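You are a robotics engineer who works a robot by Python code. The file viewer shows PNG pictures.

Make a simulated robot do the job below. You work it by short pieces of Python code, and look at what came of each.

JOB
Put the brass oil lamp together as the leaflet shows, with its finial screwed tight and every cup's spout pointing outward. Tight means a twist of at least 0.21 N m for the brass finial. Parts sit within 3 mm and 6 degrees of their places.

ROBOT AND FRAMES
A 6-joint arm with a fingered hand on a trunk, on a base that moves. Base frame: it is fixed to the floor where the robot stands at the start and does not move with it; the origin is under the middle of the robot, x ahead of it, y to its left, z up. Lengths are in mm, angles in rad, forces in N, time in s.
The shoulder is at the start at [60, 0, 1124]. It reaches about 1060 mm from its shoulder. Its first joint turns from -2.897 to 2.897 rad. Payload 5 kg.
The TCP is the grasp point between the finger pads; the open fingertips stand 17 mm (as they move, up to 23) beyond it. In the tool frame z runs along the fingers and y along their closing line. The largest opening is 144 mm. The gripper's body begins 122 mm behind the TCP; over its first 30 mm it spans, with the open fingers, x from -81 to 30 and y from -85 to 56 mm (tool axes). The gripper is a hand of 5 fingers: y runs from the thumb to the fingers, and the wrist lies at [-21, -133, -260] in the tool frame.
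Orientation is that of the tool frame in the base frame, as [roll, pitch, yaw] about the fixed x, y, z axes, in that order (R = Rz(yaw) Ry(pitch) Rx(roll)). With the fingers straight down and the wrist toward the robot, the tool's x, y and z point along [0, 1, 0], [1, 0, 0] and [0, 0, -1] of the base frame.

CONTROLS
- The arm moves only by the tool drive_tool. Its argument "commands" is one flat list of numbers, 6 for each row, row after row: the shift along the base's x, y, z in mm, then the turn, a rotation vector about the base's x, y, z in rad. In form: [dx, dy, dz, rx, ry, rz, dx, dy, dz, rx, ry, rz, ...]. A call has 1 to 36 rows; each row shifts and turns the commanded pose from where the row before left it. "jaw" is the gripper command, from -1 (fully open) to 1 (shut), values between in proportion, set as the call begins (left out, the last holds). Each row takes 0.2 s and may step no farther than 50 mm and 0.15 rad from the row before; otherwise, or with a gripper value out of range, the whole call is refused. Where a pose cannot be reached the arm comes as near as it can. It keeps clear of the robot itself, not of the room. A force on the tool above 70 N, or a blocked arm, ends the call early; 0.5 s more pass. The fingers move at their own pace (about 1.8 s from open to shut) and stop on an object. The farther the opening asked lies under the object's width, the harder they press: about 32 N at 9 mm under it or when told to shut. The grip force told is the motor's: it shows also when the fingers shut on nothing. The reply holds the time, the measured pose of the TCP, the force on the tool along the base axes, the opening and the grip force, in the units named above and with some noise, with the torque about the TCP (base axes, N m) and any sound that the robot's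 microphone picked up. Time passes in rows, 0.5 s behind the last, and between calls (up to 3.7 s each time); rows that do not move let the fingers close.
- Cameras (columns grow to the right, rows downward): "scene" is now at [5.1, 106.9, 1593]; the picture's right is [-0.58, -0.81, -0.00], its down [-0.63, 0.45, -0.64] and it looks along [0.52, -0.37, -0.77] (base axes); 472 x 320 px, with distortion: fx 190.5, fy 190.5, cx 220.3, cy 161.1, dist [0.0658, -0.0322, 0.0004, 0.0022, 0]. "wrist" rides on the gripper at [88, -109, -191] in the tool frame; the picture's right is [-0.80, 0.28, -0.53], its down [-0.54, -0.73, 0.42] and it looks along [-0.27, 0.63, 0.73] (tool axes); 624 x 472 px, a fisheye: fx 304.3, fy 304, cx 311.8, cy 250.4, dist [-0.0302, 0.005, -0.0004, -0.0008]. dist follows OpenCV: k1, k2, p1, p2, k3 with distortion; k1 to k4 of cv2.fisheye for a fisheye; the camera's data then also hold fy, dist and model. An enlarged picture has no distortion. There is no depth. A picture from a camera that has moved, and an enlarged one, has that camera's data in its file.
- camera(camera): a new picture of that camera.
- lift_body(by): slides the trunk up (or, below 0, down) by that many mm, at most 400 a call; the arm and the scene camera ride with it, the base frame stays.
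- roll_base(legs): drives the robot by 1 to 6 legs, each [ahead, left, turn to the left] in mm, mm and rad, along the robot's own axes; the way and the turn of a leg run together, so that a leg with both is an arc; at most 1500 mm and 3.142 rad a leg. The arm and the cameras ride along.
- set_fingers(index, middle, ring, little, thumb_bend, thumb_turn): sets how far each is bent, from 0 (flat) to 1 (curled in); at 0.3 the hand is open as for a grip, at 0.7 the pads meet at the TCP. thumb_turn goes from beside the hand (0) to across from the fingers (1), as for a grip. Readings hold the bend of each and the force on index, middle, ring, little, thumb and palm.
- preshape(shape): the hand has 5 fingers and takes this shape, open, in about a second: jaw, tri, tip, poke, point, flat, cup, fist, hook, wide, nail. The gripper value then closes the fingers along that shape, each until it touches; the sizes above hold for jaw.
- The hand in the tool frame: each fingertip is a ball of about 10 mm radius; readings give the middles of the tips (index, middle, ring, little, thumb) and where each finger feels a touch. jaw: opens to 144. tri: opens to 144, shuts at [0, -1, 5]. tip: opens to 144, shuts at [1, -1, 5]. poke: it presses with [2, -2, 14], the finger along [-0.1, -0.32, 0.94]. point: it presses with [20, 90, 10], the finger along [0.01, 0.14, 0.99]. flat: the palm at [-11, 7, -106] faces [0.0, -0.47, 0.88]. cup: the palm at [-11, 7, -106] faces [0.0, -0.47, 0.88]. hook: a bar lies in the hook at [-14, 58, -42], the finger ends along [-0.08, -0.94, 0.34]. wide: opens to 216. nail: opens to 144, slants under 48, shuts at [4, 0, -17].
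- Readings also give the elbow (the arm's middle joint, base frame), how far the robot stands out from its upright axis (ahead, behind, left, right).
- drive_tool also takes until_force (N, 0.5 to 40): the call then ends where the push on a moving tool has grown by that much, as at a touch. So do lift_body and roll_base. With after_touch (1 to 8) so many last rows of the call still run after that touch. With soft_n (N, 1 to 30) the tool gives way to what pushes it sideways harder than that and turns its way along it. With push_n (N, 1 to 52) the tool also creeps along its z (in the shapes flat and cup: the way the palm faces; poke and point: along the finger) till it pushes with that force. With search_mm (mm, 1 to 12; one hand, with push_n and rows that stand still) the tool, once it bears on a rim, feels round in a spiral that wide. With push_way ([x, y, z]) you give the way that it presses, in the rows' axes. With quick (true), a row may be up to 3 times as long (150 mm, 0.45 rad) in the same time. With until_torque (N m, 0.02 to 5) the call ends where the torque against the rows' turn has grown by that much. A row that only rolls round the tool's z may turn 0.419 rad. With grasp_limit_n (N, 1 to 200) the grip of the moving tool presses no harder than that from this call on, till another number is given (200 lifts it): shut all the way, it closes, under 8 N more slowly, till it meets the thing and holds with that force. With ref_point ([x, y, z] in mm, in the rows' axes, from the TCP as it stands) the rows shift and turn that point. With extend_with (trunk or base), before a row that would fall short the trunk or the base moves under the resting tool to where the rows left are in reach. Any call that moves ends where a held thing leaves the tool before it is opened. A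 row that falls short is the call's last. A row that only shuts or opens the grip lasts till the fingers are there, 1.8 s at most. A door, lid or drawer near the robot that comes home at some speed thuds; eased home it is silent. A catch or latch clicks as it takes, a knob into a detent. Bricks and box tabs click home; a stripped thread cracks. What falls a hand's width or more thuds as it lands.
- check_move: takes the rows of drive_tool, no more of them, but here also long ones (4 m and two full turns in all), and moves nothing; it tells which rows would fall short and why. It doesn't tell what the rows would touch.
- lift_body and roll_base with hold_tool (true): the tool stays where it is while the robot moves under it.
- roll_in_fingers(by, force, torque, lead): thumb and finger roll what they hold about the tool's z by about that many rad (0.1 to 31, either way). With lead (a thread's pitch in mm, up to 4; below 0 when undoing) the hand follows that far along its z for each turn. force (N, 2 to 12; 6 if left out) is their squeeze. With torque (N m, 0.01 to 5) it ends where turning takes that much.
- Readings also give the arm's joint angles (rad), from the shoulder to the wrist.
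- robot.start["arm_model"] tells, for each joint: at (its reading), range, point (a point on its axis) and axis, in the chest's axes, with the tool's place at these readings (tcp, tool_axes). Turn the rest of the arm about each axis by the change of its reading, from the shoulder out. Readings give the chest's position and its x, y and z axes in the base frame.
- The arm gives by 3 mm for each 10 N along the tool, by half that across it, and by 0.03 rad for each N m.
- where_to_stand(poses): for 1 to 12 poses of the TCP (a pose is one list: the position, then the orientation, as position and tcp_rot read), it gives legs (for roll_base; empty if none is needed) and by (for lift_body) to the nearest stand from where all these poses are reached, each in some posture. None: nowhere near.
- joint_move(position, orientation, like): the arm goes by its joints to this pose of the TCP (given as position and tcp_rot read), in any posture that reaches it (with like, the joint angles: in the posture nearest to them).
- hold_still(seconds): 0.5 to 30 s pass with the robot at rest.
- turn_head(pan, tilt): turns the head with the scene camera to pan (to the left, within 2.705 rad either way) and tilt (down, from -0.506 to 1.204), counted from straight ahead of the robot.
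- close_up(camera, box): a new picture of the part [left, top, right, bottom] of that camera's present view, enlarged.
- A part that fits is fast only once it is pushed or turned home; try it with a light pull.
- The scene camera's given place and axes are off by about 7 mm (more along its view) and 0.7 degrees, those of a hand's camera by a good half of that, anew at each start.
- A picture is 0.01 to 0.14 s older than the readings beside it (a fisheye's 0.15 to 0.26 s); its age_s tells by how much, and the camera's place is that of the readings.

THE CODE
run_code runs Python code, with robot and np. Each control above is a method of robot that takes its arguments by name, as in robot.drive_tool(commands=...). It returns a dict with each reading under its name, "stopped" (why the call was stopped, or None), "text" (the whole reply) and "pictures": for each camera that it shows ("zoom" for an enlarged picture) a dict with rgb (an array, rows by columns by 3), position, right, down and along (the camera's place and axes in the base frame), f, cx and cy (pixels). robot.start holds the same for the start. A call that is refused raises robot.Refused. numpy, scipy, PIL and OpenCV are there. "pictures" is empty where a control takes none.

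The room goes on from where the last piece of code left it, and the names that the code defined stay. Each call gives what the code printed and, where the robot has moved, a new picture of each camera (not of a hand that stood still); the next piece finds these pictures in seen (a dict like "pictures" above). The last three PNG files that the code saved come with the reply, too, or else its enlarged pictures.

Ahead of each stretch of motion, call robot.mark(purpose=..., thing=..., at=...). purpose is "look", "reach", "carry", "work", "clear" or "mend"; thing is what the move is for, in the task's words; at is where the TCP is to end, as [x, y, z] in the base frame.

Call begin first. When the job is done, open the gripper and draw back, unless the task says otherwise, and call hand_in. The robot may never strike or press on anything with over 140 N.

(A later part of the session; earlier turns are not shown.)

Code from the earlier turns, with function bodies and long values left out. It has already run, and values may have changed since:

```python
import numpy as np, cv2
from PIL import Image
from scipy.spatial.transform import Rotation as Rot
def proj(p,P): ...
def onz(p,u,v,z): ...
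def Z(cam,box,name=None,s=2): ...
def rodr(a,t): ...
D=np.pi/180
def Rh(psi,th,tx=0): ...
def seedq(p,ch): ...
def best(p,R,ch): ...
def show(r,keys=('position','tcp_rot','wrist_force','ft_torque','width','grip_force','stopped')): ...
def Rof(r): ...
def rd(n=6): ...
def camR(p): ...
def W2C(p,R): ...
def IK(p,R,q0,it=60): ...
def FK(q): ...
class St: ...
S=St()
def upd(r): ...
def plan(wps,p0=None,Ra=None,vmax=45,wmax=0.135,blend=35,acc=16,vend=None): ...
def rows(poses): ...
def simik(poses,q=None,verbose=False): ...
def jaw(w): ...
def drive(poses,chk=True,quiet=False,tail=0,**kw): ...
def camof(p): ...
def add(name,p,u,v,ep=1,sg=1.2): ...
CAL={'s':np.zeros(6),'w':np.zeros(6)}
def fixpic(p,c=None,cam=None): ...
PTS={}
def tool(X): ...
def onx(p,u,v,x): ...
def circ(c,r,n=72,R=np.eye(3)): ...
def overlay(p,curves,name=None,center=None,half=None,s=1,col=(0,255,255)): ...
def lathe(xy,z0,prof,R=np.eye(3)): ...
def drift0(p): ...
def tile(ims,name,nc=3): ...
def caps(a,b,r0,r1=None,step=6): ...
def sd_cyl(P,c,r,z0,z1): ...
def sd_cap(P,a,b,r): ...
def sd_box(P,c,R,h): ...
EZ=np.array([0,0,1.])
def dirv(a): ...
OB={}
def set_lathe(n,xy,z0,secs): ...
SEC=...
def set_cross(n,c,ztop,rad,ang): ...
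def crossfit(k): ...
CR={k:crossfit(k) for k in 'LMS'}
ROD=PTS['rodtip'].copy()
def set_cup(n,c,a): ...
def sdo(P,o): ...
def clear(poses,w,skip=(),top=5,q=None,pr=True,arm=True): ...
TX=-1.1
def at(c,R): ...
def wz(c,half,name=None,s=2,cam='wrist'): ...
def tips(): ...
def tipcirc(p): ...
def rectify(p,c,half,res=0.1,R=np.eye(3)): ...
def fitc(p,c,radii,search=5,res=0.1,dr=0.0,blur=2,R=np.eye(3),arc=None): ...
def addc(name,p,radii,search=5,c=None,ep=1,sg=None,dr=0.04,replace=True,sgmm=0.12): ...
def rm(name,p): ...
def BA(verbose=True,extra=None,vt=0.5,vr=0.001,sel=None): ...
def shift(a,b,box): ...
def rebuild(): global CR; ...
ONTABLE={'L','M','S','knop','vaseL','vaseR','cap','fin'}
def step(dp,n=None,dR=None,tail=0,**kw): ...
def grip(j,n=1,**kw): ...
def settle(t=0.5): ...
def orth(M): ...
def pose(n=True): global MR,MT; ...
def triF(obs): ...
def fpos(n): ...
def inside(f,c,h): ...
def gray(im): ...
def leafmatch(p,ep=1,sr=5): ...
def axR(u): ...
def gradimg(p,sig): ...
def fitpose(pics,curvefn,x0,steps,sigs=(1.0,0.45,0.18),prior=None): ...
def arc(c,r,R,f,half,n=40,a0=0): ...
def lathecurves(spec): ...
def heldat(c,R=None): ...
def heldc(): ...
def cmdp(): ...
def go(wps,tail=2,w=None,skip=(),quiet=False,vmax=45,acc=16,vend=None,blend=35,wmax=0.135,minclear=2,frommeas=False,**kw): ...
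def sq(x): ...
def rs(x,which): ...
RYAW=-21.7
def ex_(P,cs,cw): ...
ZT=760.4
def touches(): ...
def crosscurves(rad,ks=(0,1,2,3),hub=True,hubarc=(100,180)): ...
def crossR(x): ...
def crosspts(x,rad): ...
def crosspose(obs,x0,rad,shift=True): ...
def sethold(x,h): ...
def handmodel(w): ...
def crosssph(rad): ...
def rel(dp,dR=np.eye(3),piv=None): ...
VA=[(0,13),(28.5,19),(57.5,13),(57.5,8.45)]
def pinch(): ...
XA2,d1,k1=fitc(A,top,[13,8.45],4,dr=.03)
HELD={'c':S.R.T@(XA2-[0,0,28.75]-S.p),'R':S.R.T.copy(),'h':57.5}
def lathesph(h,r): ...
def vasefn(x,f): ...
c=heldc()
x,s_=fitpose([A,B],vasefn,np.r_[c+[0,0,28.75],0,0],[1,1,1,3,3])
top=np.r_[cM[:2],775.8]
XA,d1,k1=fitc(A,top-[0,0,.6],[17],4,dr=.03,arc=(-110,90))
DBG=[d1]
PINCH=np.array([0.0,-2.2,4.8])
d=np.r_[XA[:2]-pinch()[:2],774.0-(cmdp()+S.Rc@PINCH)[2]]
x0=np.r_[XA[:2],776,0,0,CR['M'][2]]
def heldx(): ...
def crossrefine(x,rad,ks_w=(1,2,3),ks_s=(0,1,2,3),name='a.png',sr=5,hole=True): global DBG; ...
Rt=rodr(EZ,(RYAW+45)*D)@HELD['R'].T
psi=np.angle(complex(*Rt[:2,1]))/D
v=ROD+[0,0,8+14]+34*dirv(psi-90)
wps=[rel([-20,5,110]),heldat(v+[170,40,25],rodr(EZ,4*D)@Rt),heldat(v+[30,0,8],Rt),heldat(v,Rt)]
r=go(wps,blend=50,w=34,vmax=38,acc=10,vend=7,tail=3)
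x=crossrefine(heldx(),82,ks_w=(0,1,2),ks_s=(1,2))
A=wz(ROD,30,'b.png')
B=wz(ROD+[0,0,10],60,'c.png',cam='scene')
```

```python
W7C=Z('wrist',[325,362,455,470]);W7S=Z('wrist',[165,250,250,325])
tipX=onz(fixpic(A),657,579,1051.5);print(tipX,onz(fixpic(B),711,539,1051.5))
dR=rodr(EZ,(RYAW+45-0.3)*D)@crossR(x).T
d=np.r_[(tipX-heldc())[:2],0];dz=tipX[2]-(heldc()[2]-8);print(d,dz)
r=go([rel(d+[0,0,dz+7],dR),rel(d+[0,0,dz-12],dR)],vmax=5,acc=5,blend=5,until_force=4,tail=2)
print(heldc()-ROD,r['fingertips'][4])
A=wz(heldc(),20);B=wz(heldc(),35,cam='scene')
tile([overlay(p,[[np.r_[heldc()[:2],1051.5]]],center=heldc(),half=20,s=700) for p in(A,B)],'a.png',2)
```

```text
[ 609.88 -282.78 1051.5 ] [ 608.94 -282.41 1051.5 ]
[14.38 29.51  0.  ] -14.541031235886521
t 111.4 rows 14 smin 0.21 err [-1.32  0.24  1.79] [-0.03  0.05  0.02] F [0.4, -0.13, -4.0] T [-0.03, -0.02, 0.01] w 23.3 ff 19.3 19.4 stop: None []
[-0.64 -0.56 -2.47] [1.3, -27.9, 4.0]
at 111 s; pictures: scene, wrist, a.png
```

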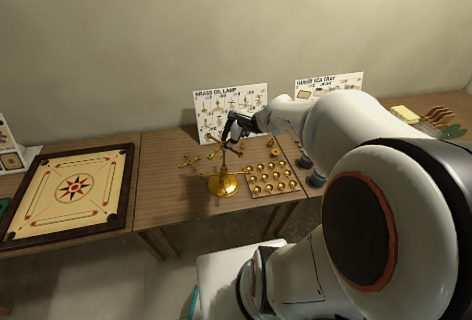

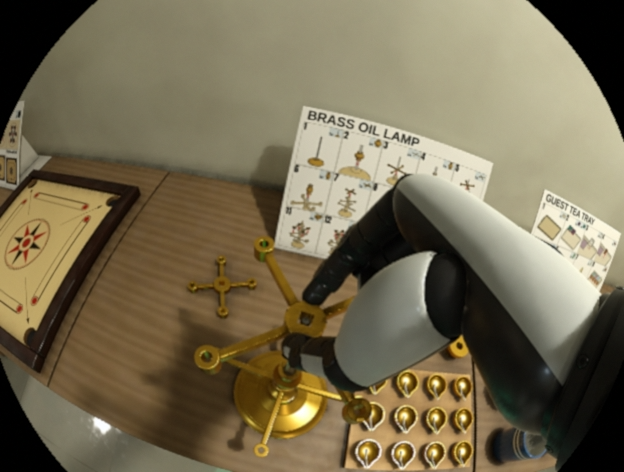

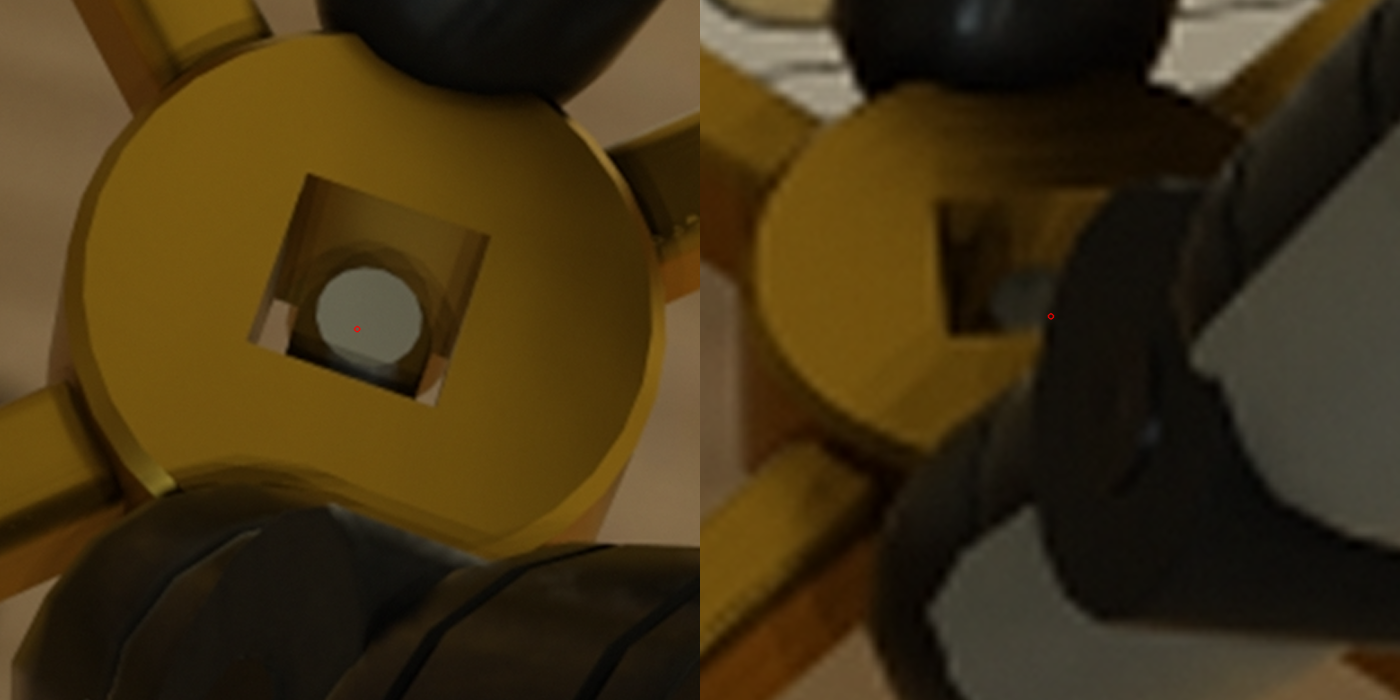

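```python
def slidedown(zc,pre=36,w=34,skip=(),f1=6,f2=4.5,d=(0,0)):
    r=go([rel([d[0],d[1],-4]),rel([d[0],d[1],-pre])],vmax=5,acc=5,blend=2,until_force=f1,tail=2)
    assert not r['stopped'],'stopped early'
    F=np.array(r['mean force']);assert np.hypot(F[0],F[1])<4
    e=np.r_[F[:2]*0.3*(np.hypot(F[0],F[1])>0.8),0];dz=zc+7-(cmdp()+S.Rc@HELD['c'])[2]
    if dz<-25: r=go([rel(e+[0,0,-12]),rel(e+[0,0,dz])],vmax=20,acc=8,tail=0,w=w,skip=('rod',)+skip);e=e*0;dz=0
    r=go([rel(e+[0,0,dz-14])],vmax=2.5 if dz>-10 else 3.5,acc=2.5,until_force=f2,tail=0)
    r=settle();pose();print('rest',heldc(),'expected z',zc,r.get('mean force',r['wrist_force']))
slidedown(923.5,skip=('s_v1',),d=(-0.15,-0.35))
x=crossrefine(heldx(),82,ks_w=(0,1,2),ks_s=(1,2),hole=False);XM=x.copy()
B=wz(heldc()-[0,0,20],70,'b.png',cam='scene')
```

```text
t 113.6 rows 10 smin 0.19 err [ 0.01 -1.24  1.01] [-0.04 -0.03  0.05] F [0.06, 0.6, -3.49] T [-0.02, 0.0, -0.03] w 23.3 ff 19.4 19.2 stop: None []
clear [(64.3, 's_L', 'held', 7), (80.3, 's_knop', 'held', 7), (118.8, 'foot', 'held', 7)]
t 115.3 rows 7 smin 0.17 err [-0.4  -1.72  0.12] [ 0.02 -0.03 -0.03] F [0.5, 1.7, -3.1] T [0.02, 0.0, -0.01] w 23.3 ff 19.2 19.0 stop: None []
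t 116.9 rows 7 smin 0.17 err [-0.31  0.49  7.58] [0.01 0.01 0.03] F [1.7, 2.5, -3.4] T [-0.03, -0.05, 0.01] w 23.5 ff 19.7 19.8 stop: stopped in row 5: the force on the tool changed by as much as was asked; the commanded pose now lies on the row's line, as far along as the tool got []
rest [ 608.99 -283.52  924.12] expected z 923.5 [1.2, 1.84, -3.62]
pose [ 609.1  -283.49  932.27    0.51    0.18   23.16] res 0.8 sceneshift [-0.25  0.84] sq yaw 0
at 117 s; pictures: scene, wrist, a.png, b.png
```

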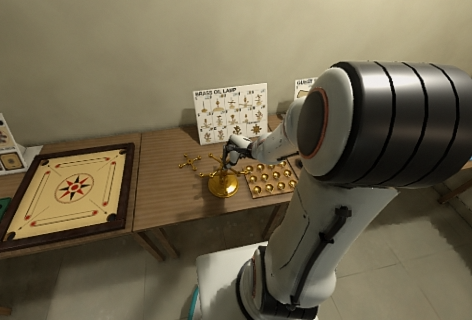

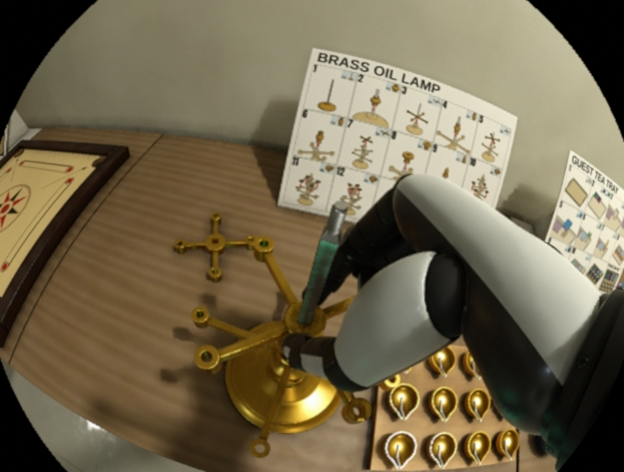

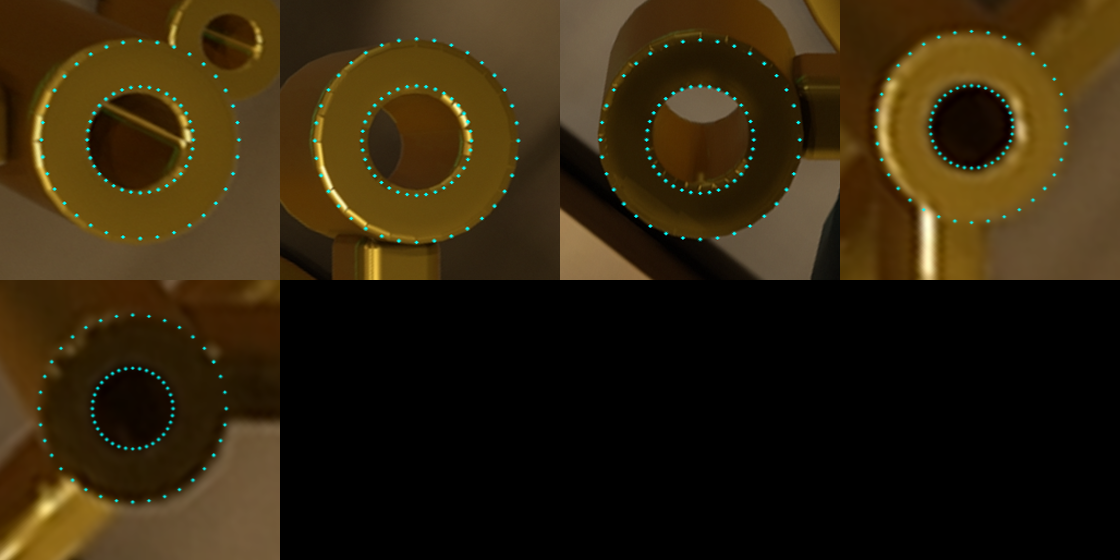

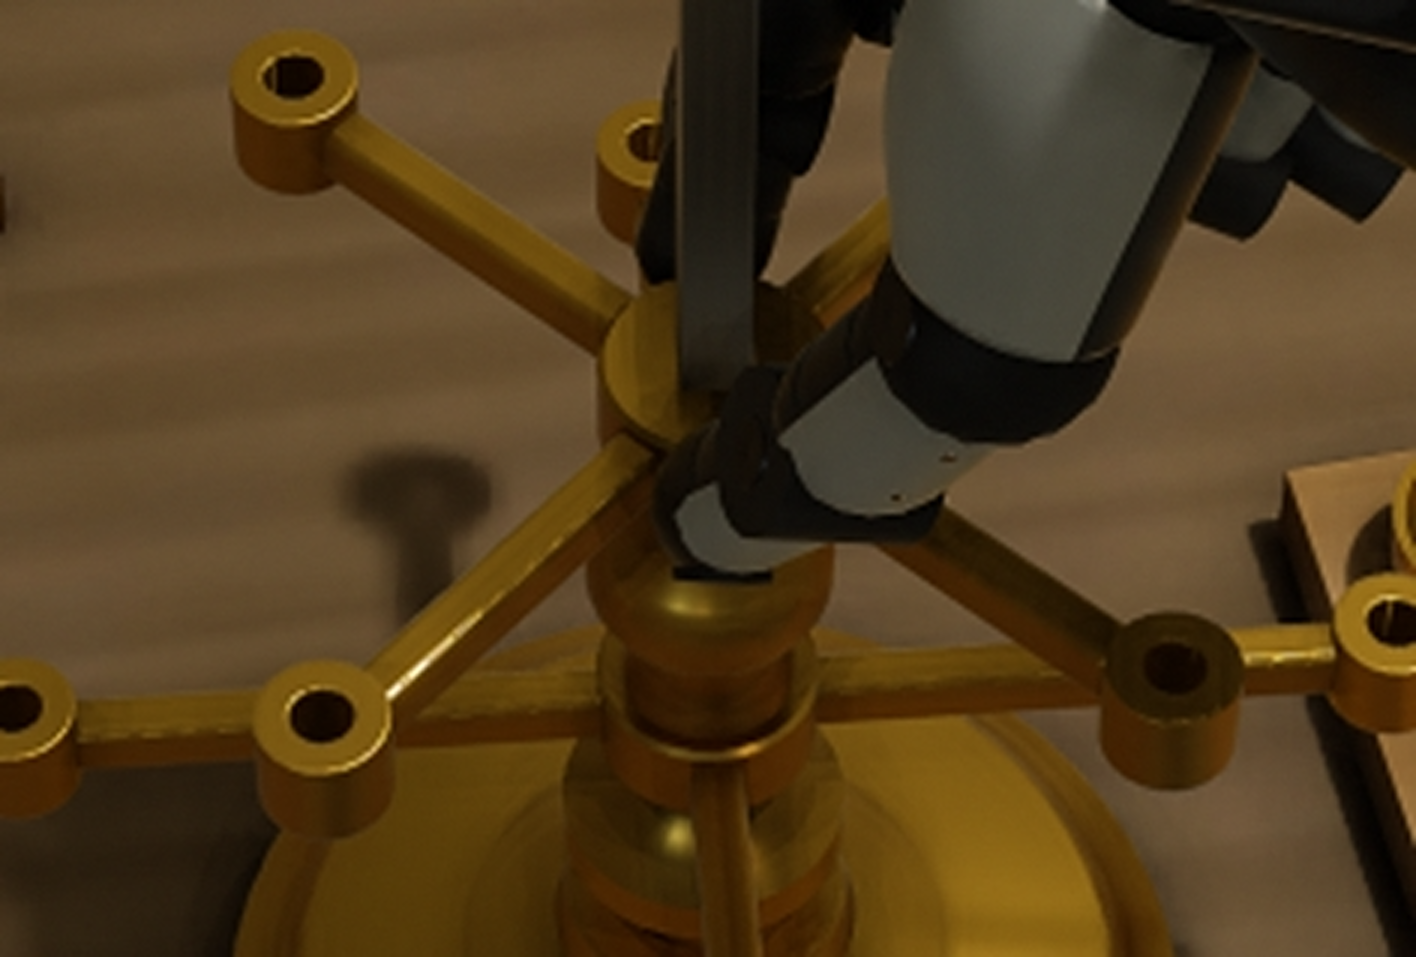

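```python
W8C=Z('wrist',[378,335,520,470]);W8C1=Z('wrist',[378,380,468,470]);W8S=Z('wrist',[170,205,260,290])
DBG=[]
for n in['S1','S2','S4']: addc(n,W8S,[9.4,4.0],3,sgmm=.2)
for n in['S1','S2','S3','S4']: addc(n,W7S,[9.4,4.0],3,sgmm=.2)
tile(DBG,'b.png',4);print(leafmatch(Z('wrist',[280,50,520,200])))
sd=BA(verbose=False,vt=.7,vr=.001,extra=ex_);PTS['rodtip'][:]=ROD;rebuild();print(CAL['w'][:3],PTS['vaseR'],PTS['cap'],PTS['fin'])
HELDSPH=None;set_cross('s_M',ROD,931.5,82,23.2)
gV=np.r_[PTS['vaseR'][:2],790.3]
for psi in(-30,-20,-10):
    R=Rh(psi,28,TX)
    wps=[(S.p+[0,0,40]+4*dirv(-112),S.R),(S.p+[0,0,55]+70*dirv(-112),S.R),at(gV+[0,0,110],R),at(gV,R)]
    ps=plan(wps,blend=45);print(psi);simik(ps,verbose=True);clear(ps,52,top=7)
Image.fromarray(W8C['rgb']).save('a.png')
```

```text
['f1', 'f2', 'f6', 'f7', 'f8', 'f9', 'f10', 'f11', 'fBr', 'f3']
[-1.46 -4.04 -0.62] [ 727.76 -651.15  818.54] [ 655.09 -629.65  794.33] [ 790.39 -496.67  816.22]
-30
rows 15 err 0.000 smin 0.173 q5 range 0.52 0.83 maxdq 0.17 qend [ 0.67  1.06  0.    1.26  1.01  0.78 -1.38]
clear [(2.4, 'cap', 'ttip', 15), (5.3, 'vaseR', 'ttip', 15), (7.7, 's_M', 'ttip', 0), (15.7, 'rod', 'curled', 0), (15.9, 's_v1', 'ttip', 0), (20.0, 'table', 'ttip', 15), (46.6, 'mugs', 'palm', 15)]
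-20
rows 15 err 0.000 smin 0.173 q5 range 0.52 1.04 maxdq 0.19 qend [ 0.69  1.15  0.    1.08  0.8   0.98 -1.4 ]
clear [(2.0, 'cap', 'ttip', 15), (5.3, 'vaseR', 'ttip', 15), (7.7, 's_M', 'ttip', 0), (15.7, 'rod', 'curled', 0), (15.9, 's_v1', 'ttip', 0), (20.0, 'table', 'ttip', 15), (46.1, 'leaflet', 'itip', 15)]
-10
rows 15 err 0.000 smin 0.173 q5 range 0.52 1.26 maxdq 0.24 qend [ 0.69  1.27  0.    0.84  0.62  1.21 -1.45]
clear [(3.9, 'cap', 'ttip', 15), (5.3, 'vaseR', 'ttip', 15), (7.7, 's_M', 'ttip', 0), (15.7, 'rod', 'curled', 0), (15.9, 's_v1', 'ttip', 0), (20.0, 'table', 'ttip', 15), (45.9, 'leaflet', 'itip', 15)]
at 117 s; pictures: b.png, a.png
```

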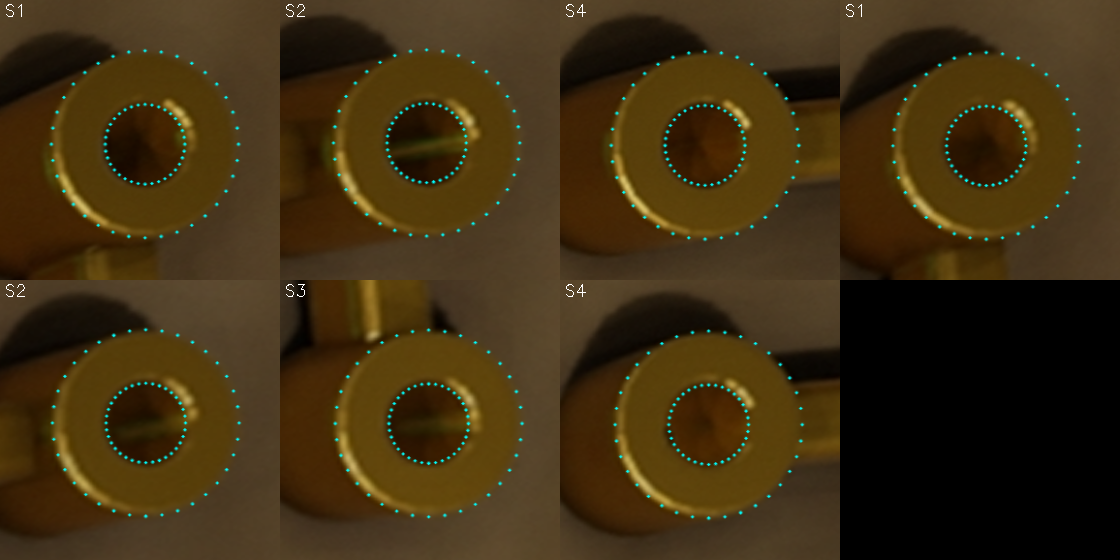

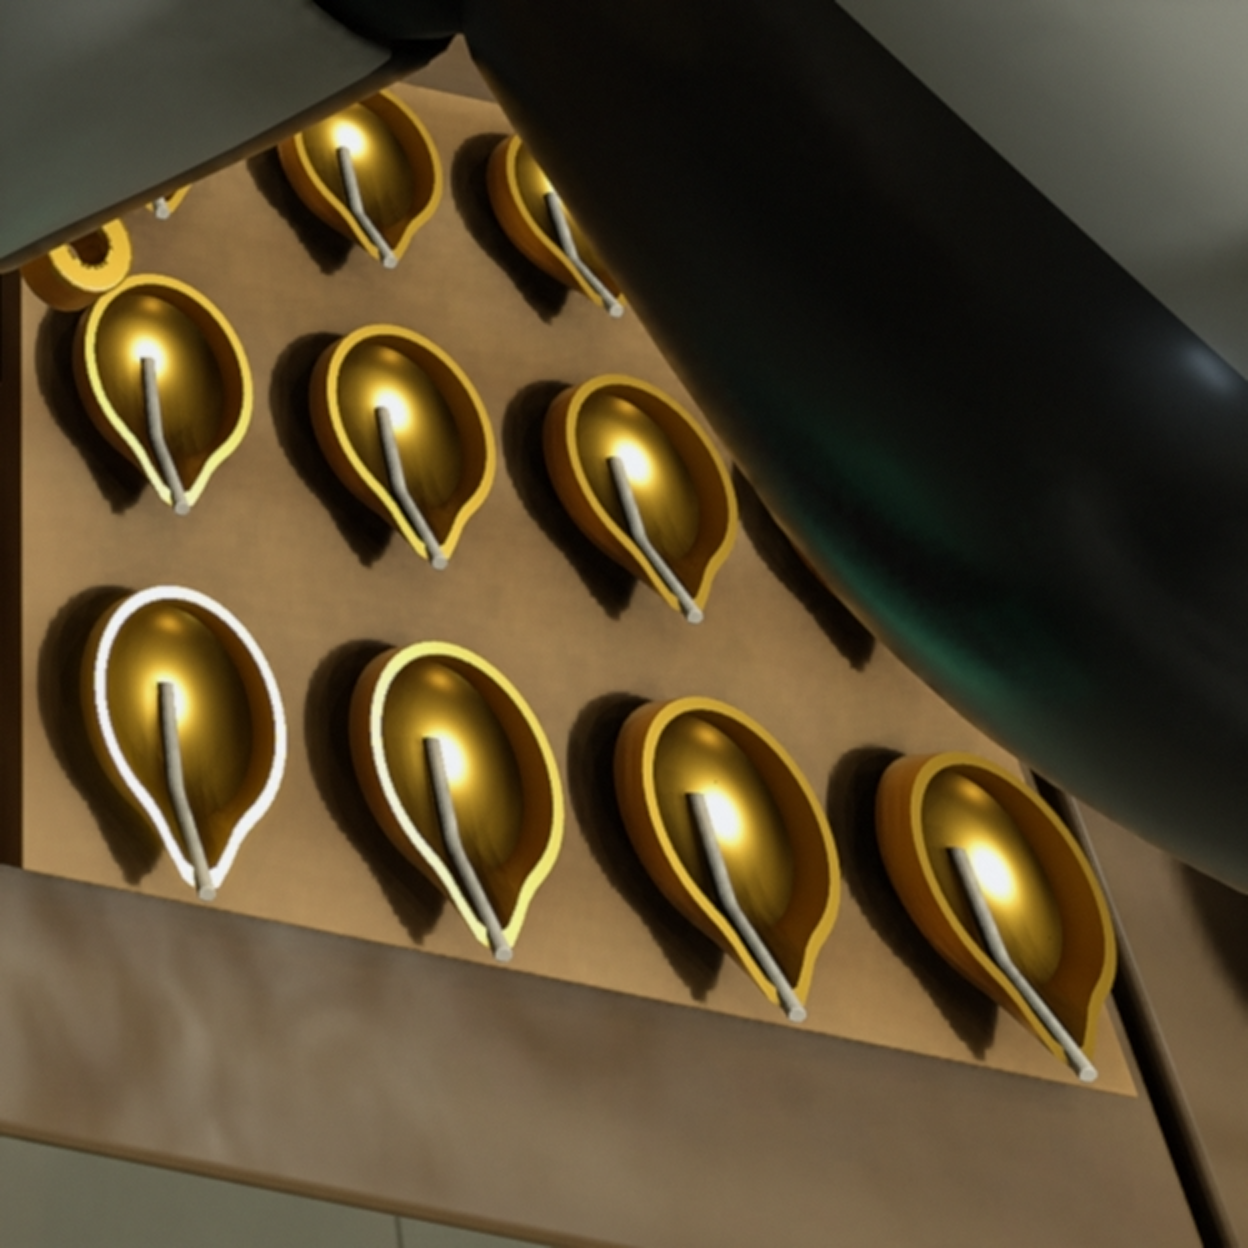

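```python
for psi in(-55,-45,0):
    R=Rh(psi,28,TX)
    wps=[(S.p+[0,0,40]+4*dirv(-112),S.R),(S.p+[0,0,55]+70*dirv(-112),S.R),at(gV+[0,0,110],R),at(gV,R)]
    ps=plan(wps,blend=45);print(psi);simik(ps,verbose=True);clear(ps,48,top=7)
```

```text
-55
rows 15 err 0.000 smin 0.116 q5 range 0.35 0.66 maxdq 0.21 qend [ 0.59  0.9   0.    1.58  1.77  0.37 -1.57]
clear [(3.3, 'vaseR', 'ttip', 15), (5.8, 's_M', 'ttip', 0), (11.9, 'cap', 'ttip', 15), (14.2, 's_v1', 'ttip', 0), (15.7, 'rod', 'curled', 0), (20.1, 'table', 'ttip', 15), (41.9, 'mugs', 'palm', 15)]
-45
rows 15 err 0.000 smin 0.165 q5 range 0.52 0.68 maxdq 0.17 qend [ 0.63  0.95  0.    1.47  1.4   0.52 -1.42]
clear [(3.3, 'vaseR', 'ttip', 15), (5.8, 's_M', 'ttip', 0), (7.3, 'cap', 'ttip', 15), (14.2, 's_v1', 'ttip', 0), (15.7, 'rod', 'curled', 0), (20.1, 'table', 'ttip', 15), (42.2, 'mugs', 'palm', 15)]
0
rows 15 err 0.000 smin 0.077 q5 range 0.52 1.54 maxdq 0.32 qend [ 0.69  1.49  0.    0.42  0.41  1.51 -1.49]
clear [(3.3, 'vaseR', 'ttip', 15), (5.8, 's_M', 'ttip', 0), (9.0, 'cap', 'ttip', 15), (14.2, 's_v1', 'ttip', 0), (15.7, 'rod', 'curled', 0), (20.1, 'table', 'ttip', 15), (47.8, 'leaflet', 'index', 15)]
at 117 s; pictures: none, as the robot has not moved
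```

```python
RV=Rh(-42,28,TX)
robot.mark(purpose='clear',thing='middle cross arm (step 5)',at=(S.p+[0,0,40]).tolist())
r=robot.drive_tool(commands=[0.]*6,jaw=jaw(45));upd(r);show(r)
robot.mark(purpose='reach',thing='vase spacer (step 6)',at=gV.tolist())
p0=cmdp()
wps=[(p0+[0,0,42]+4*dirv(-112),S.Rc),(p0+[0,0,55]+70*dirv(-112),S.Rc),at(gV+[0,0,110],RV),at(gV+[0,0,28],RV)]
r=go(wps,blend=45,w=45,acc=12,vend=8,tail=3,skip=('vaseR',))
top=PTS['vaseR'];A=wz(top,45)
XA,d1,k1=fitc(A,top,[13,8.45],4,dr=.03);print(top,XA,k1)
tile([overlay(A,lathe(XA,ZT,VA)+tipcirc(A),center=top-[0,0,15],half=45,s=700)],'a.png',1)
```

```text
{'position': [608.7, -288.0, 934.4], 'tcp_rot': [3.118, -0.437, 1.189], 'wrist_force': [0.2, 0.2, 0.1], 'ft_torque': [0.01, 0.02, -0.02], 'width': 47.9, 'grip_force': 0.0, 'stopped': None}
clear [(4.3, 's_M', 'ttip', 0), (13.0, 's_v1', 'ttip', 0), (14.3, 'rod', 'ttip', 0)]
t 123.8 rows 20 smin 0.17 err [0.5  1.31 0.56] [-0.19 -0.01  0.04] F [0.07, -0.52, -0.12] T [-0.01, -0.02, -0.02] w 47.9 ff 0.0 0.0 stop: None []
[ 727.76 -651.15  818.54] [ 728.45 -650.25  818.54] 1.0037500000000001
at 124 s; pictures: scene, wrist, a.png
```

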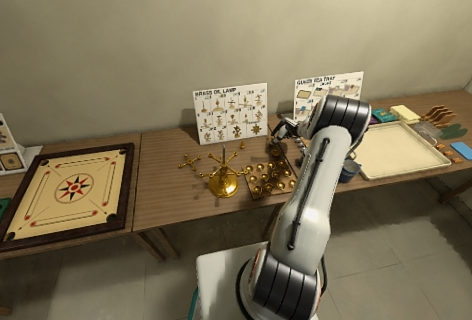

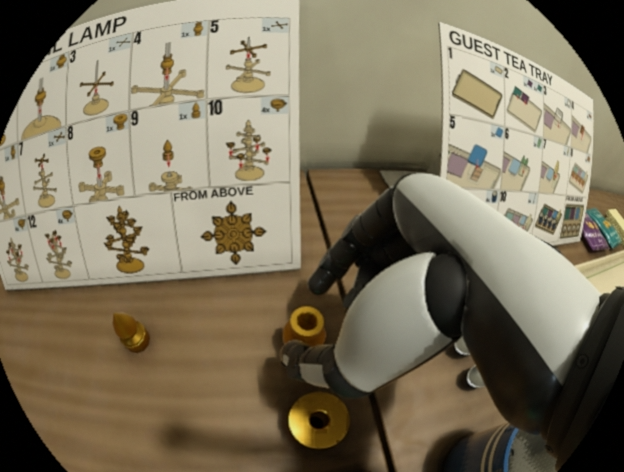

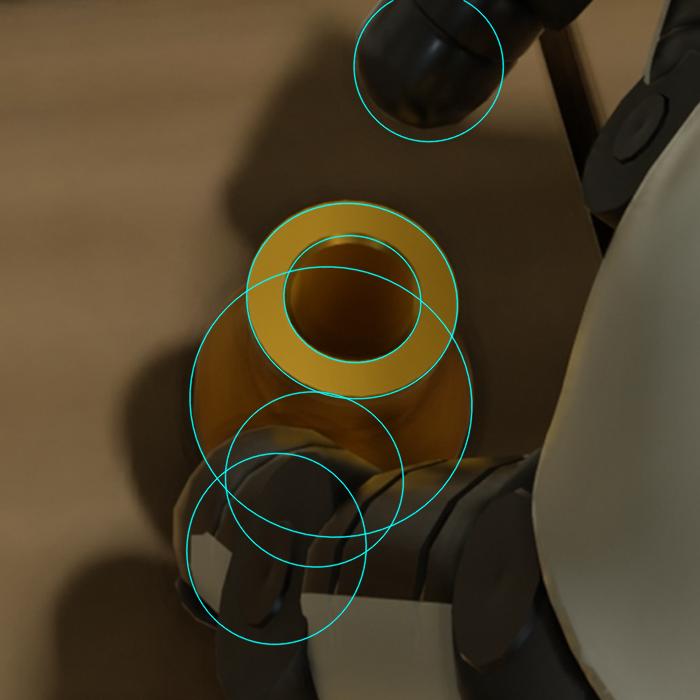

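```python
DBG=[];addc('vaseR',A,[13,8.45],3);Wc=wz(PTS['cap'],35);print(addc('cap',Wc,[24,8.45],3,dr=.03));Wf=wz(PTS['fin']-[0,0,25],40,'c.png');leafmatch(Z('wrist',[60,20,310,280]))
tile(DBG,'b.png',2)
d=np.r_[XA[:2]-pinch()[:2],790.3-(cmdp()+S.Rc@PINCH)[2]];print(d)
r=go([rel(d,piv=PINCH)],vmax=12,acc=8,vend=5,tail=0)
r=grip(1.0,1,grasp_limit_n=12);pose();print(r['touch'],touches())
assert r['finger forces'][0]>8 and r['finger forces'][4]>8
A=wz(top,30);XA2,d1,k1=fitc(A,top,[13,8.45],4,dr=.03);print(XA2,k1)
HELD={'c':S.R.T@(XA2-[0,0,28.75]-S.p),'R':S.R.T.copy(),'h':57.5};print(HELD['c'])
ONTABLE.discard('vaseR');OB.pop('vaseR');HELDSPH=lathesph(57.5,19)
robot.mark(purpose='carry',thing='vase spacer (step 6)',at=[ROD[0],ROD[1],962])
Rt=rodr(EZ,55*D)@S.Rc;v=ROD+[0,0,28.75+14]
wps=[(cmdp()+[0,0,80],S.Rc),heldat(v+[25,-85,12],Rt),heldat(v,Rt)]
r=go(wps,blend=60,w=36,vmax=42,acc=12,vend=7,tail=3,skip=('table',))
c=heldc();A=wz(c,40);B=wz(c-[0,0,10],55,cam='scene')
x,s_=fitpose([A,B],vasefn,np.r_[c+[0,0,28.75],0,0],[1,1,1,3,3]);print(x,s_,c+[0,0,28.75],r['touch'])
tile([overlay(p,vasefn(x,fixpic(p))+[[ROD]],center=c-[0,0,8],half=48,s=700) for p in(A,B)],'a.png',2)
```

```text
(array([ 655.24, -628.55,  794.33]), np.float64(0.98125))
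[  0.19  -0.4  -28.28]
t 124.9 rows 4 smin 0.18 err [-0.67  0.34  0.93] [-0.15  0.    0.08] F [0.8, -0.4, -0.4] T [0.02, 0.0, 0.0] w 47.9 ff 0.1 0.1 stop: None []
{'position': [728.8, -653.8, 793.7], 'tcp_rot': [3.122, -0.487, 0.837], 'wrist_force': [-0.4, -0.1, 0.1], 'ft_torque': [0.01, 0.04, 0.04], 'width': 35.1, 'grip_force': 9.4, 'stopped': None}
  tips [0.3, 21.2, 4.8] [-0.3, -31.7, 4.9] ff [7.0, 0.1, 0.0, 0.0, 7.3, 0.0]
[[-0.6, 15.0, 4.4], None, None, None, [-0.2, -23.1, 3.8]] [array([ 739.8, -662.5,  791.5]), array([ 711.7, -636.7,  791.5])]
Traceback (most recent call last):
  File "code74", line 7, in <module>
    assert r['finger forces'][0]>8 and r['finger forces'][4]>8
           ^^^^^^^^^^^^^^^^^^^^^^^^^^^^^^^^^^^^^^^^^^^^^^^^^^^
AssertionError
at 127 s; pictures: scene, wrist, c.png, b.png
```

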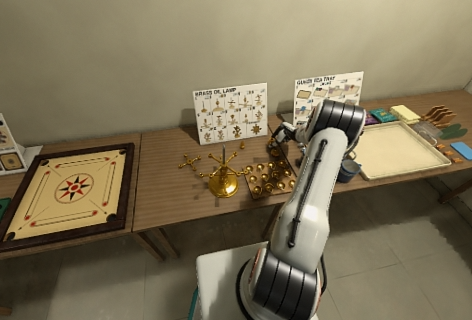

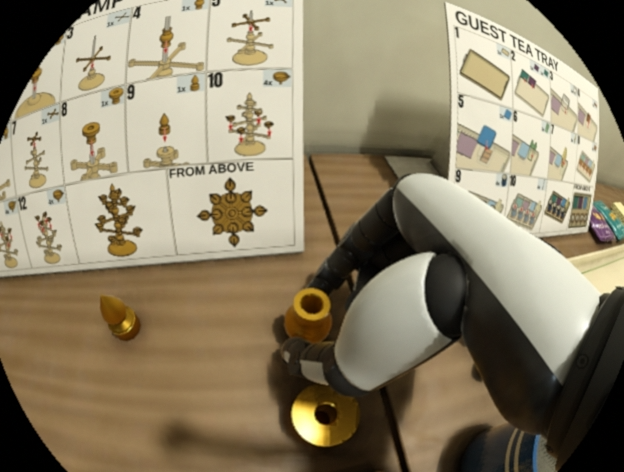

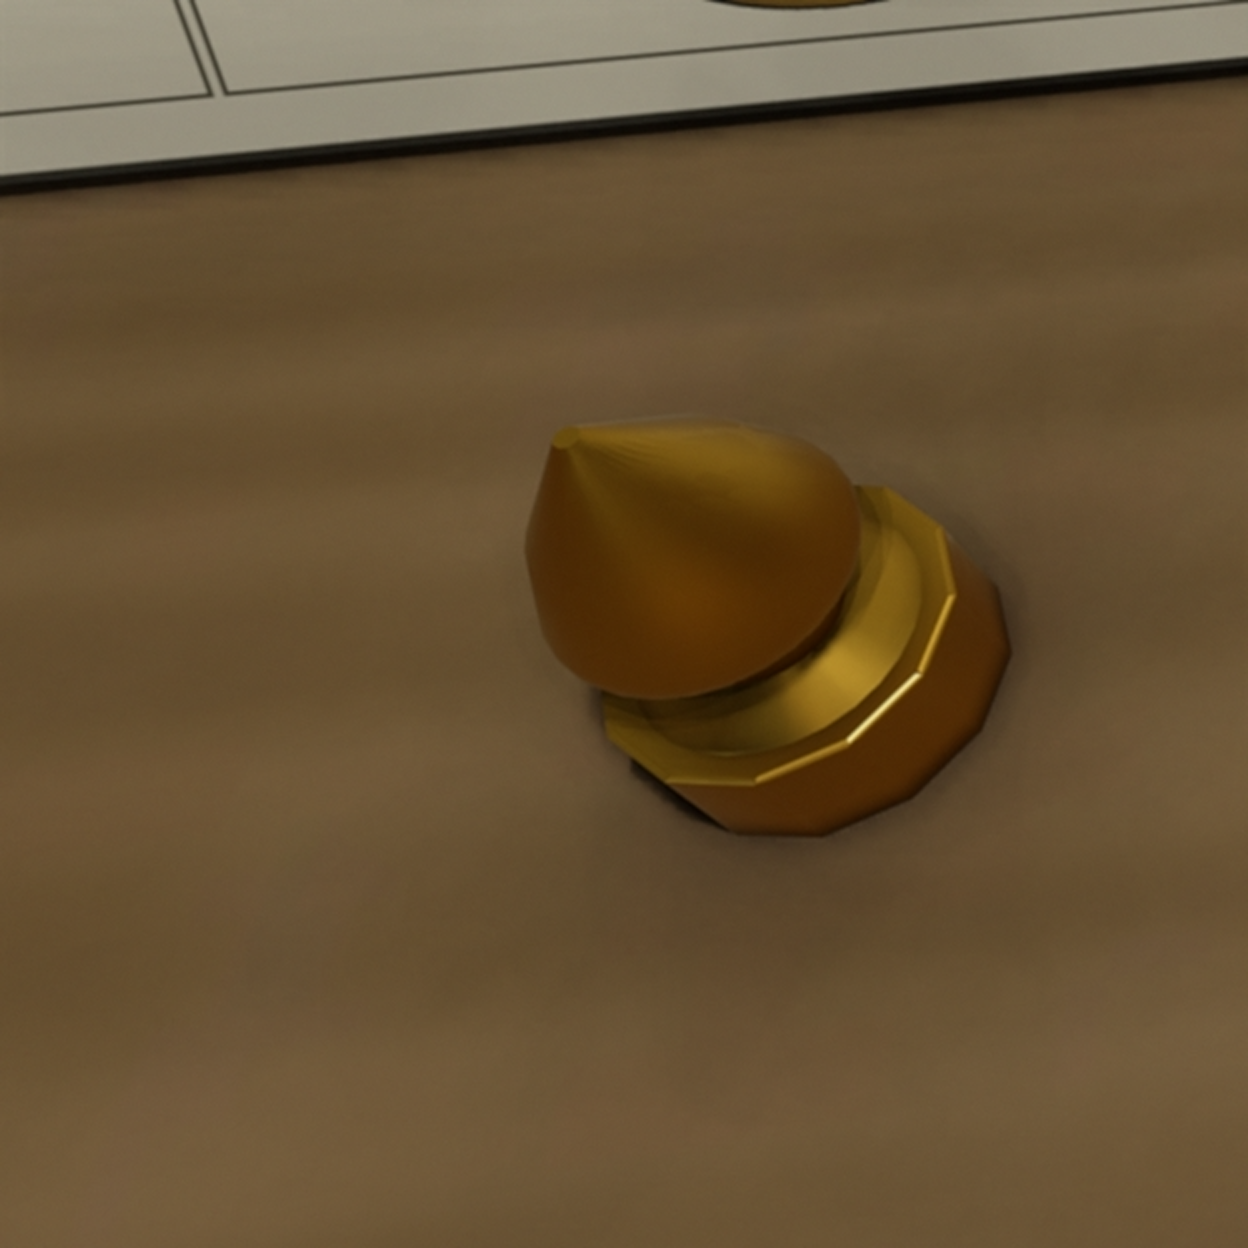

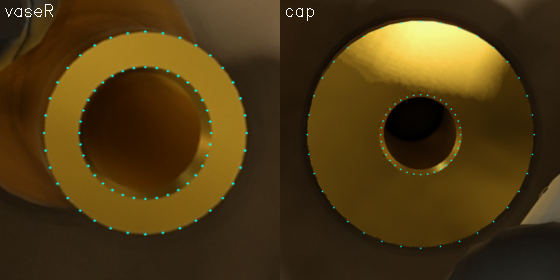

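```python
r=settle();pose();print(r['finger forces'],r['touch'],r['width'])
assert r['finger forces'][0]>6.5 and r['finger forces'][4]>6.5
A=wz(top,30);XA2,d1,k1=fitc(A,top,[13,8.45],4,dr=.03);print(XA2,k1)
HELD={'c':S.R.T@(XA2-[0,0,28.75]-S.p),'R':S.R.T.copy(),'h':57.5};print(HELD['c'])
ONTABLE.discard('vaseR');OB.pop('vaseR');HELDSPH=lathesph(57.5,19)
robot.mark(purpose='carry',thing='vase spacer (step 6)',at=[ROD[0],ROD[1],962])
Rt=rodr(EZ,55*D)@S.Rc;v=ROD+[0,0,28.75+14]
wps=[(cmdp()+[0,0,80],S.Rc),heldat(v+[25,-85,12],Rt),heldat(v,Rt)]
r=go(wps,blend=60,w=36,vmax=42,acc=12,vend=7,tail=3,skip=('table',))
c=heldc();A=wz(c,40);B=wz(c-[0,0,10],55,cam='scene')
x,s_=fitpose([A,B],vasefn,np.r_[c+[0,0,28.75],0,0],[1,1,1,3,3]);print(x,s_,c+[0,0,28.75],r['touch'])
tile([overlay(p,vasefn(x,fixpic(p))+[[ROD]],center=c-[0,0,8],half=48,s=700) for p in(A,B)],'a.png',2)
```

```text
[8.5, 0.0, 0.0, 0.0, 8.7, 0.0] [[-1.1, 14.8, 4.4], None, None, None, [0.7, -22.1, 3.3]] 31.1
[ 727.86 -651.46  818.54] 1.013125
[-1.3  -1.38  6.03]
clear [(9.0, 'rod', 'held', 18), (9.2, 'cap', 'ttip', 0), (43.3, 'mugs', 'palm', 0)]
t 132.2 rows 21 smin 0.18 err [ 1.38 -2.92 -1.04] [ 0.14  0.08 -0.24] F [-0.29, 0.27, -2.53] T [0.04, -0.03, -0.06] w 30.9 ff 8.8 9.1 stop: None []
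[ 612.11 -287.41 1120.33    1.47    1.14] 257.2134209092659 [ 610.38 -285.4  1121.66] [[-1.2, 13.6, 3.8], None, None, None, [0.2, -21.2, 4.3]]
at 132 s; pictures: scene, wrist, a.png
```

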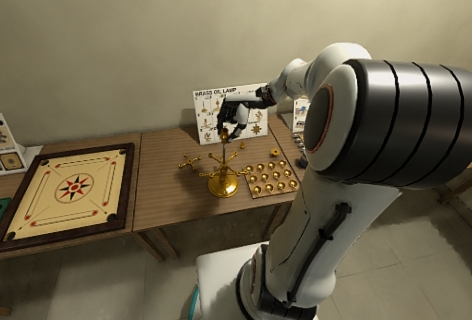

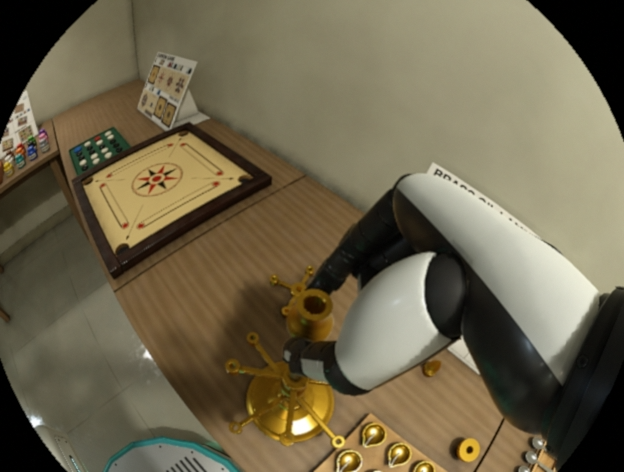

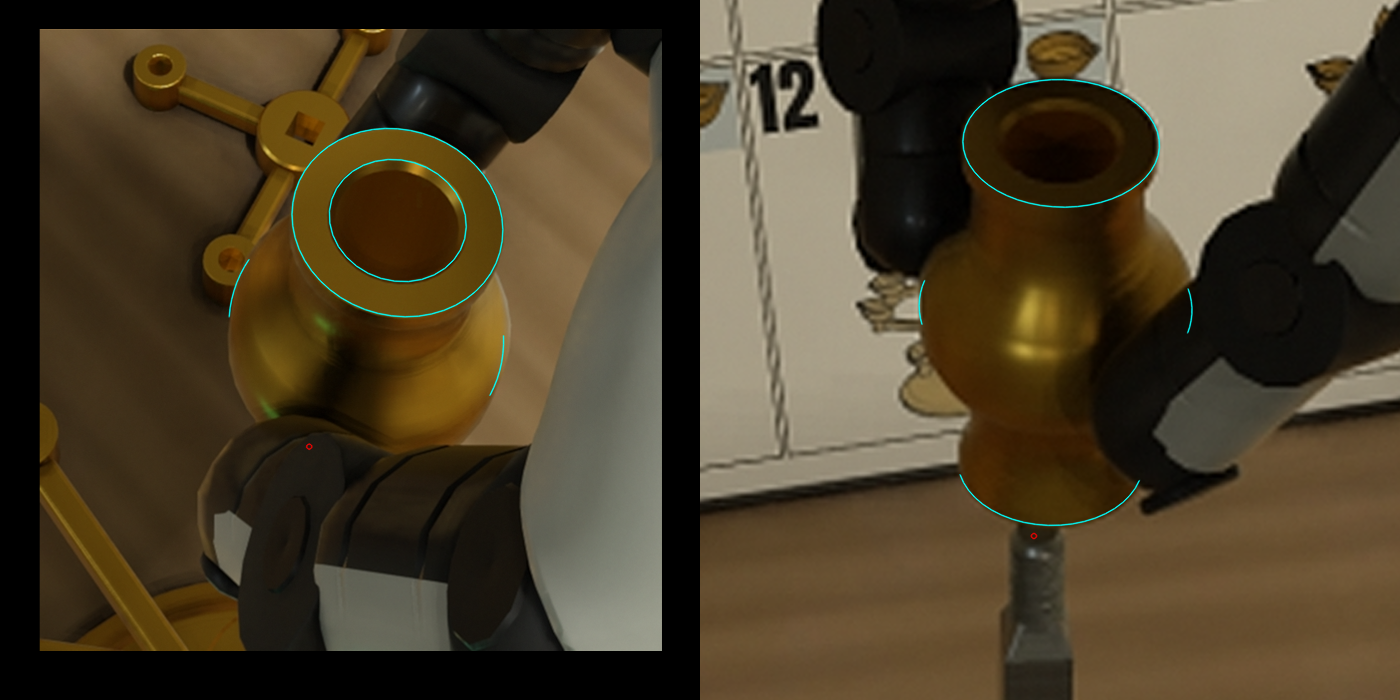

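```python
Rk=Rot.from_rotvec([x[3]*D,x[4]*D,0]).as_matrix();HELD['c']=S.R.T@(x[:3]-Rk[:,2]*28.75-S.p)
d=np.r_[np.array([609.6,-283.0])-heldc()[:2],0];print(d)
r=go([rel(d+[0,0,-8]),rel(d+[0,0,-52])],vmax=5,acc=5,blend=3,until_force=5,tail=2);print(heldc())
assert not r['stopped']
F=np.array(r['mean force']);assert np.hypot(F[0],F[1])<4
e=np.r_[F[:2]*0.3*(np.hypot(F[0],F[1])>0.8),0]
r=go([rel(e+[0,0,-15]),rel(e+[0,0,931.5+28.75+7-heldc()[2]])],vmax=20,acc=8,tail=0,w=36,skip=('rod','s_M'));print(heldc())
r=go([rel([0,0,-15])],vmax=2.5,acc=2.5,until_force=3.5,tail=0)
r=settle();pose();print(heldc(),r.get('mean force',r['wrist_force']))
B=wz(heldc(),60,'a.png',cam='scene')
```

```text
[-1.94  3.67  0.  ]
t 135.3 rows 14 smin 0.43 err [ 1.69 -0.45 -0.08] [ 0.21  0.03 -0.09] F [0.41, -0.76, -1.74] T [-0.03, 0.0, -0.03] w 30.0 ff 8.5 8.9 stop: None []
[ 610.25 -281.25 1040.3 ]
clear [(18.9, 's_v1', 'held', 6), (76.9, 's_L', 'held', 6), (92.9, 's_knop', 'held', 6)]
t 136.8 rows 6 smin 0.40 err [ 0.08 -1.34 -0.75] [0.24 0.13 0.02] F [-0.5, -1.4, -1.6] T [-0.01, -0.03, 0.03] w 29.9 ff 8.5 9.4 stop: None []
[ 609.1  -282.45  966.56]
t 138.4 rows 7 smin 0.40 err [ 1.32 -0.01  7.01] [ 0.14  0.07 -0.14] F [-1.2, -1.4, -0.7] T [0.0, 0.01, 0.01] w 30.2 ff 8.7 9.8 stop: stopped in row 6: the force on the tool changed by as much as was asked; the commanded pose now lies on the row's line, as far along as the tool got []
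[ 610.37 -281.27  959.23] [-0.28, -0.65, -0.71]
at 139 s; pictures: scene, wrist, a.png
```

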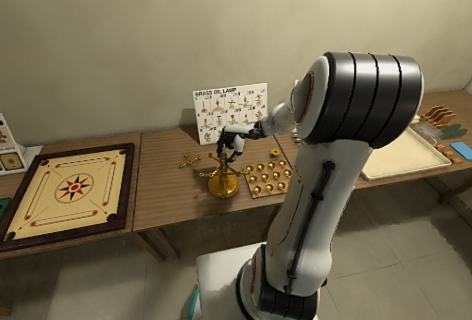

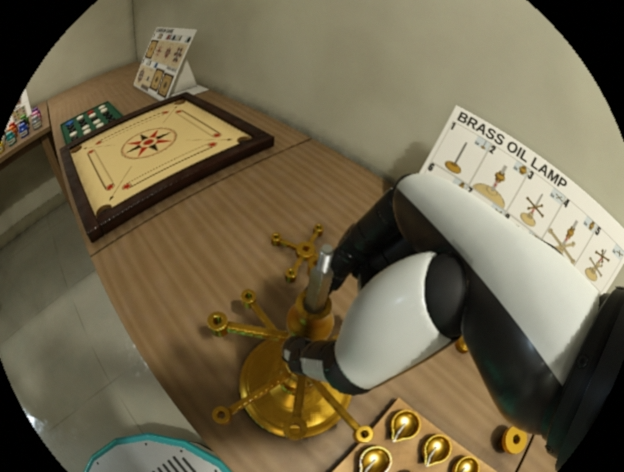

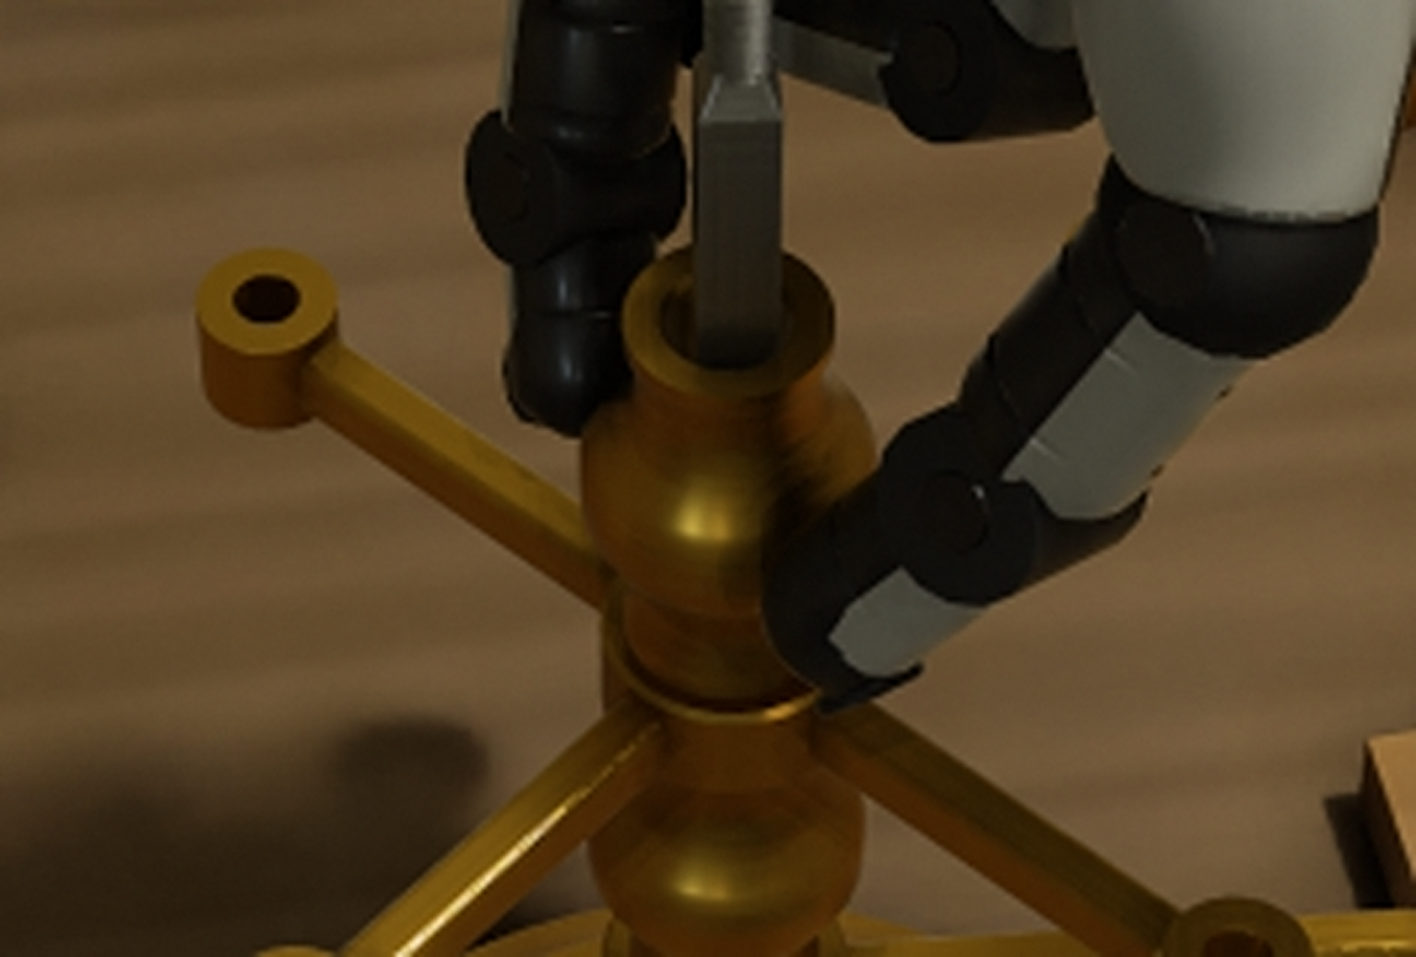

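```python
HELDSPH=None;set_lathe('s_v2',ROD,931.5,SEC['vase'])
sd=BA(verbose=False,vt=.7,vr=.001,extra=ex_);PTS['rodtip'][:]=ROD;rebuild();print(CR['S'],CAL['w'][:3])
cS=CR['S'][0];gS=np.r_[cS[:2],774.0]
for psi,th in((50.3,18),(50.3,24),(-39.7,18)):
    R=Rh(psi,th,TX);print(psi,th)
    wps=[(S.p+[0,0,125]+6*dirv(-75),S.R),at(gS+[-30,-15,290],R),at(gS,R)]
    ps=plan(wps,blend=50);Q,e,s=simik(ps,verbose=True)
    if e<.01: clear(ps,48,top=8)
```

```text
(array([ 816.91, -178.34,  775.78]), np.float64(57.977485741892494), np.float64(5.346813167189549)) [-1.34 -4.12 -0.16]
50.3 18
rows 17 err 0.000 smin 0.270 q5 range 1.11 1.55 maxdq 0.17 qend [-0.01  1.12  0.    1.12  0.53  1.23 -1.87]
clear [(3.5, 's_v2', 'ttip', 0), (3.8, 'table', 'ttip', 17), (5.3, 'S', 'ttip', 17), (12.4, 'rod', 'curled', 0), (24.4, 's_M', 'itip', 0), (40.3, 's_v1', 'ttip', 0), (69.7, 'leaflet', 'palm', 17), (90.3, 's_L', 'thumb', 16)]
50.3 24
rows 17 err 0.000 smin 0.238 q5 range 1.11 1.68 maxdq 0.2 qend [ 0.    1.22  0.    0.96  0.46  1.39 -1.82]
clear [(3.5, 's_v2', 'ttip', 0), (3.8, 'table', 'ttip', 17), (5.3, 'S', 'ttip', 17), (12.4, 'rod', 'curled', 0), (24.4, 's_M', 'itip', 0), (40.3, 's_v1', 'ttip', 0), (55.4, 'leaflet', 'palm', 17), (91.4, 's_L', 'thumb', 16)]
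-39.7 18
rows 19 err 0.000 smin 0.084 q5 range 0.25 1.25 maxdq 0.61 qend [-0.28  0.74  0.    1.89 -2.35  0.34  2.95]
clear [(3.5, 's_v2', 'ttip', 0), (3.8, 'table', 'ttip', 19), (5.3, 'S', 'ttip', 19), (6.9, 's_M', 'palm', 18), (12.4, 'rod', 'curled', 0), (40.3, 's_v1', 'ttip', 0), (56.4, 's_L', 'palm', 19), (85.3, 'leaflet', 'index', 19)]
at 139 s; pictures: none, as the robot has not moved
```

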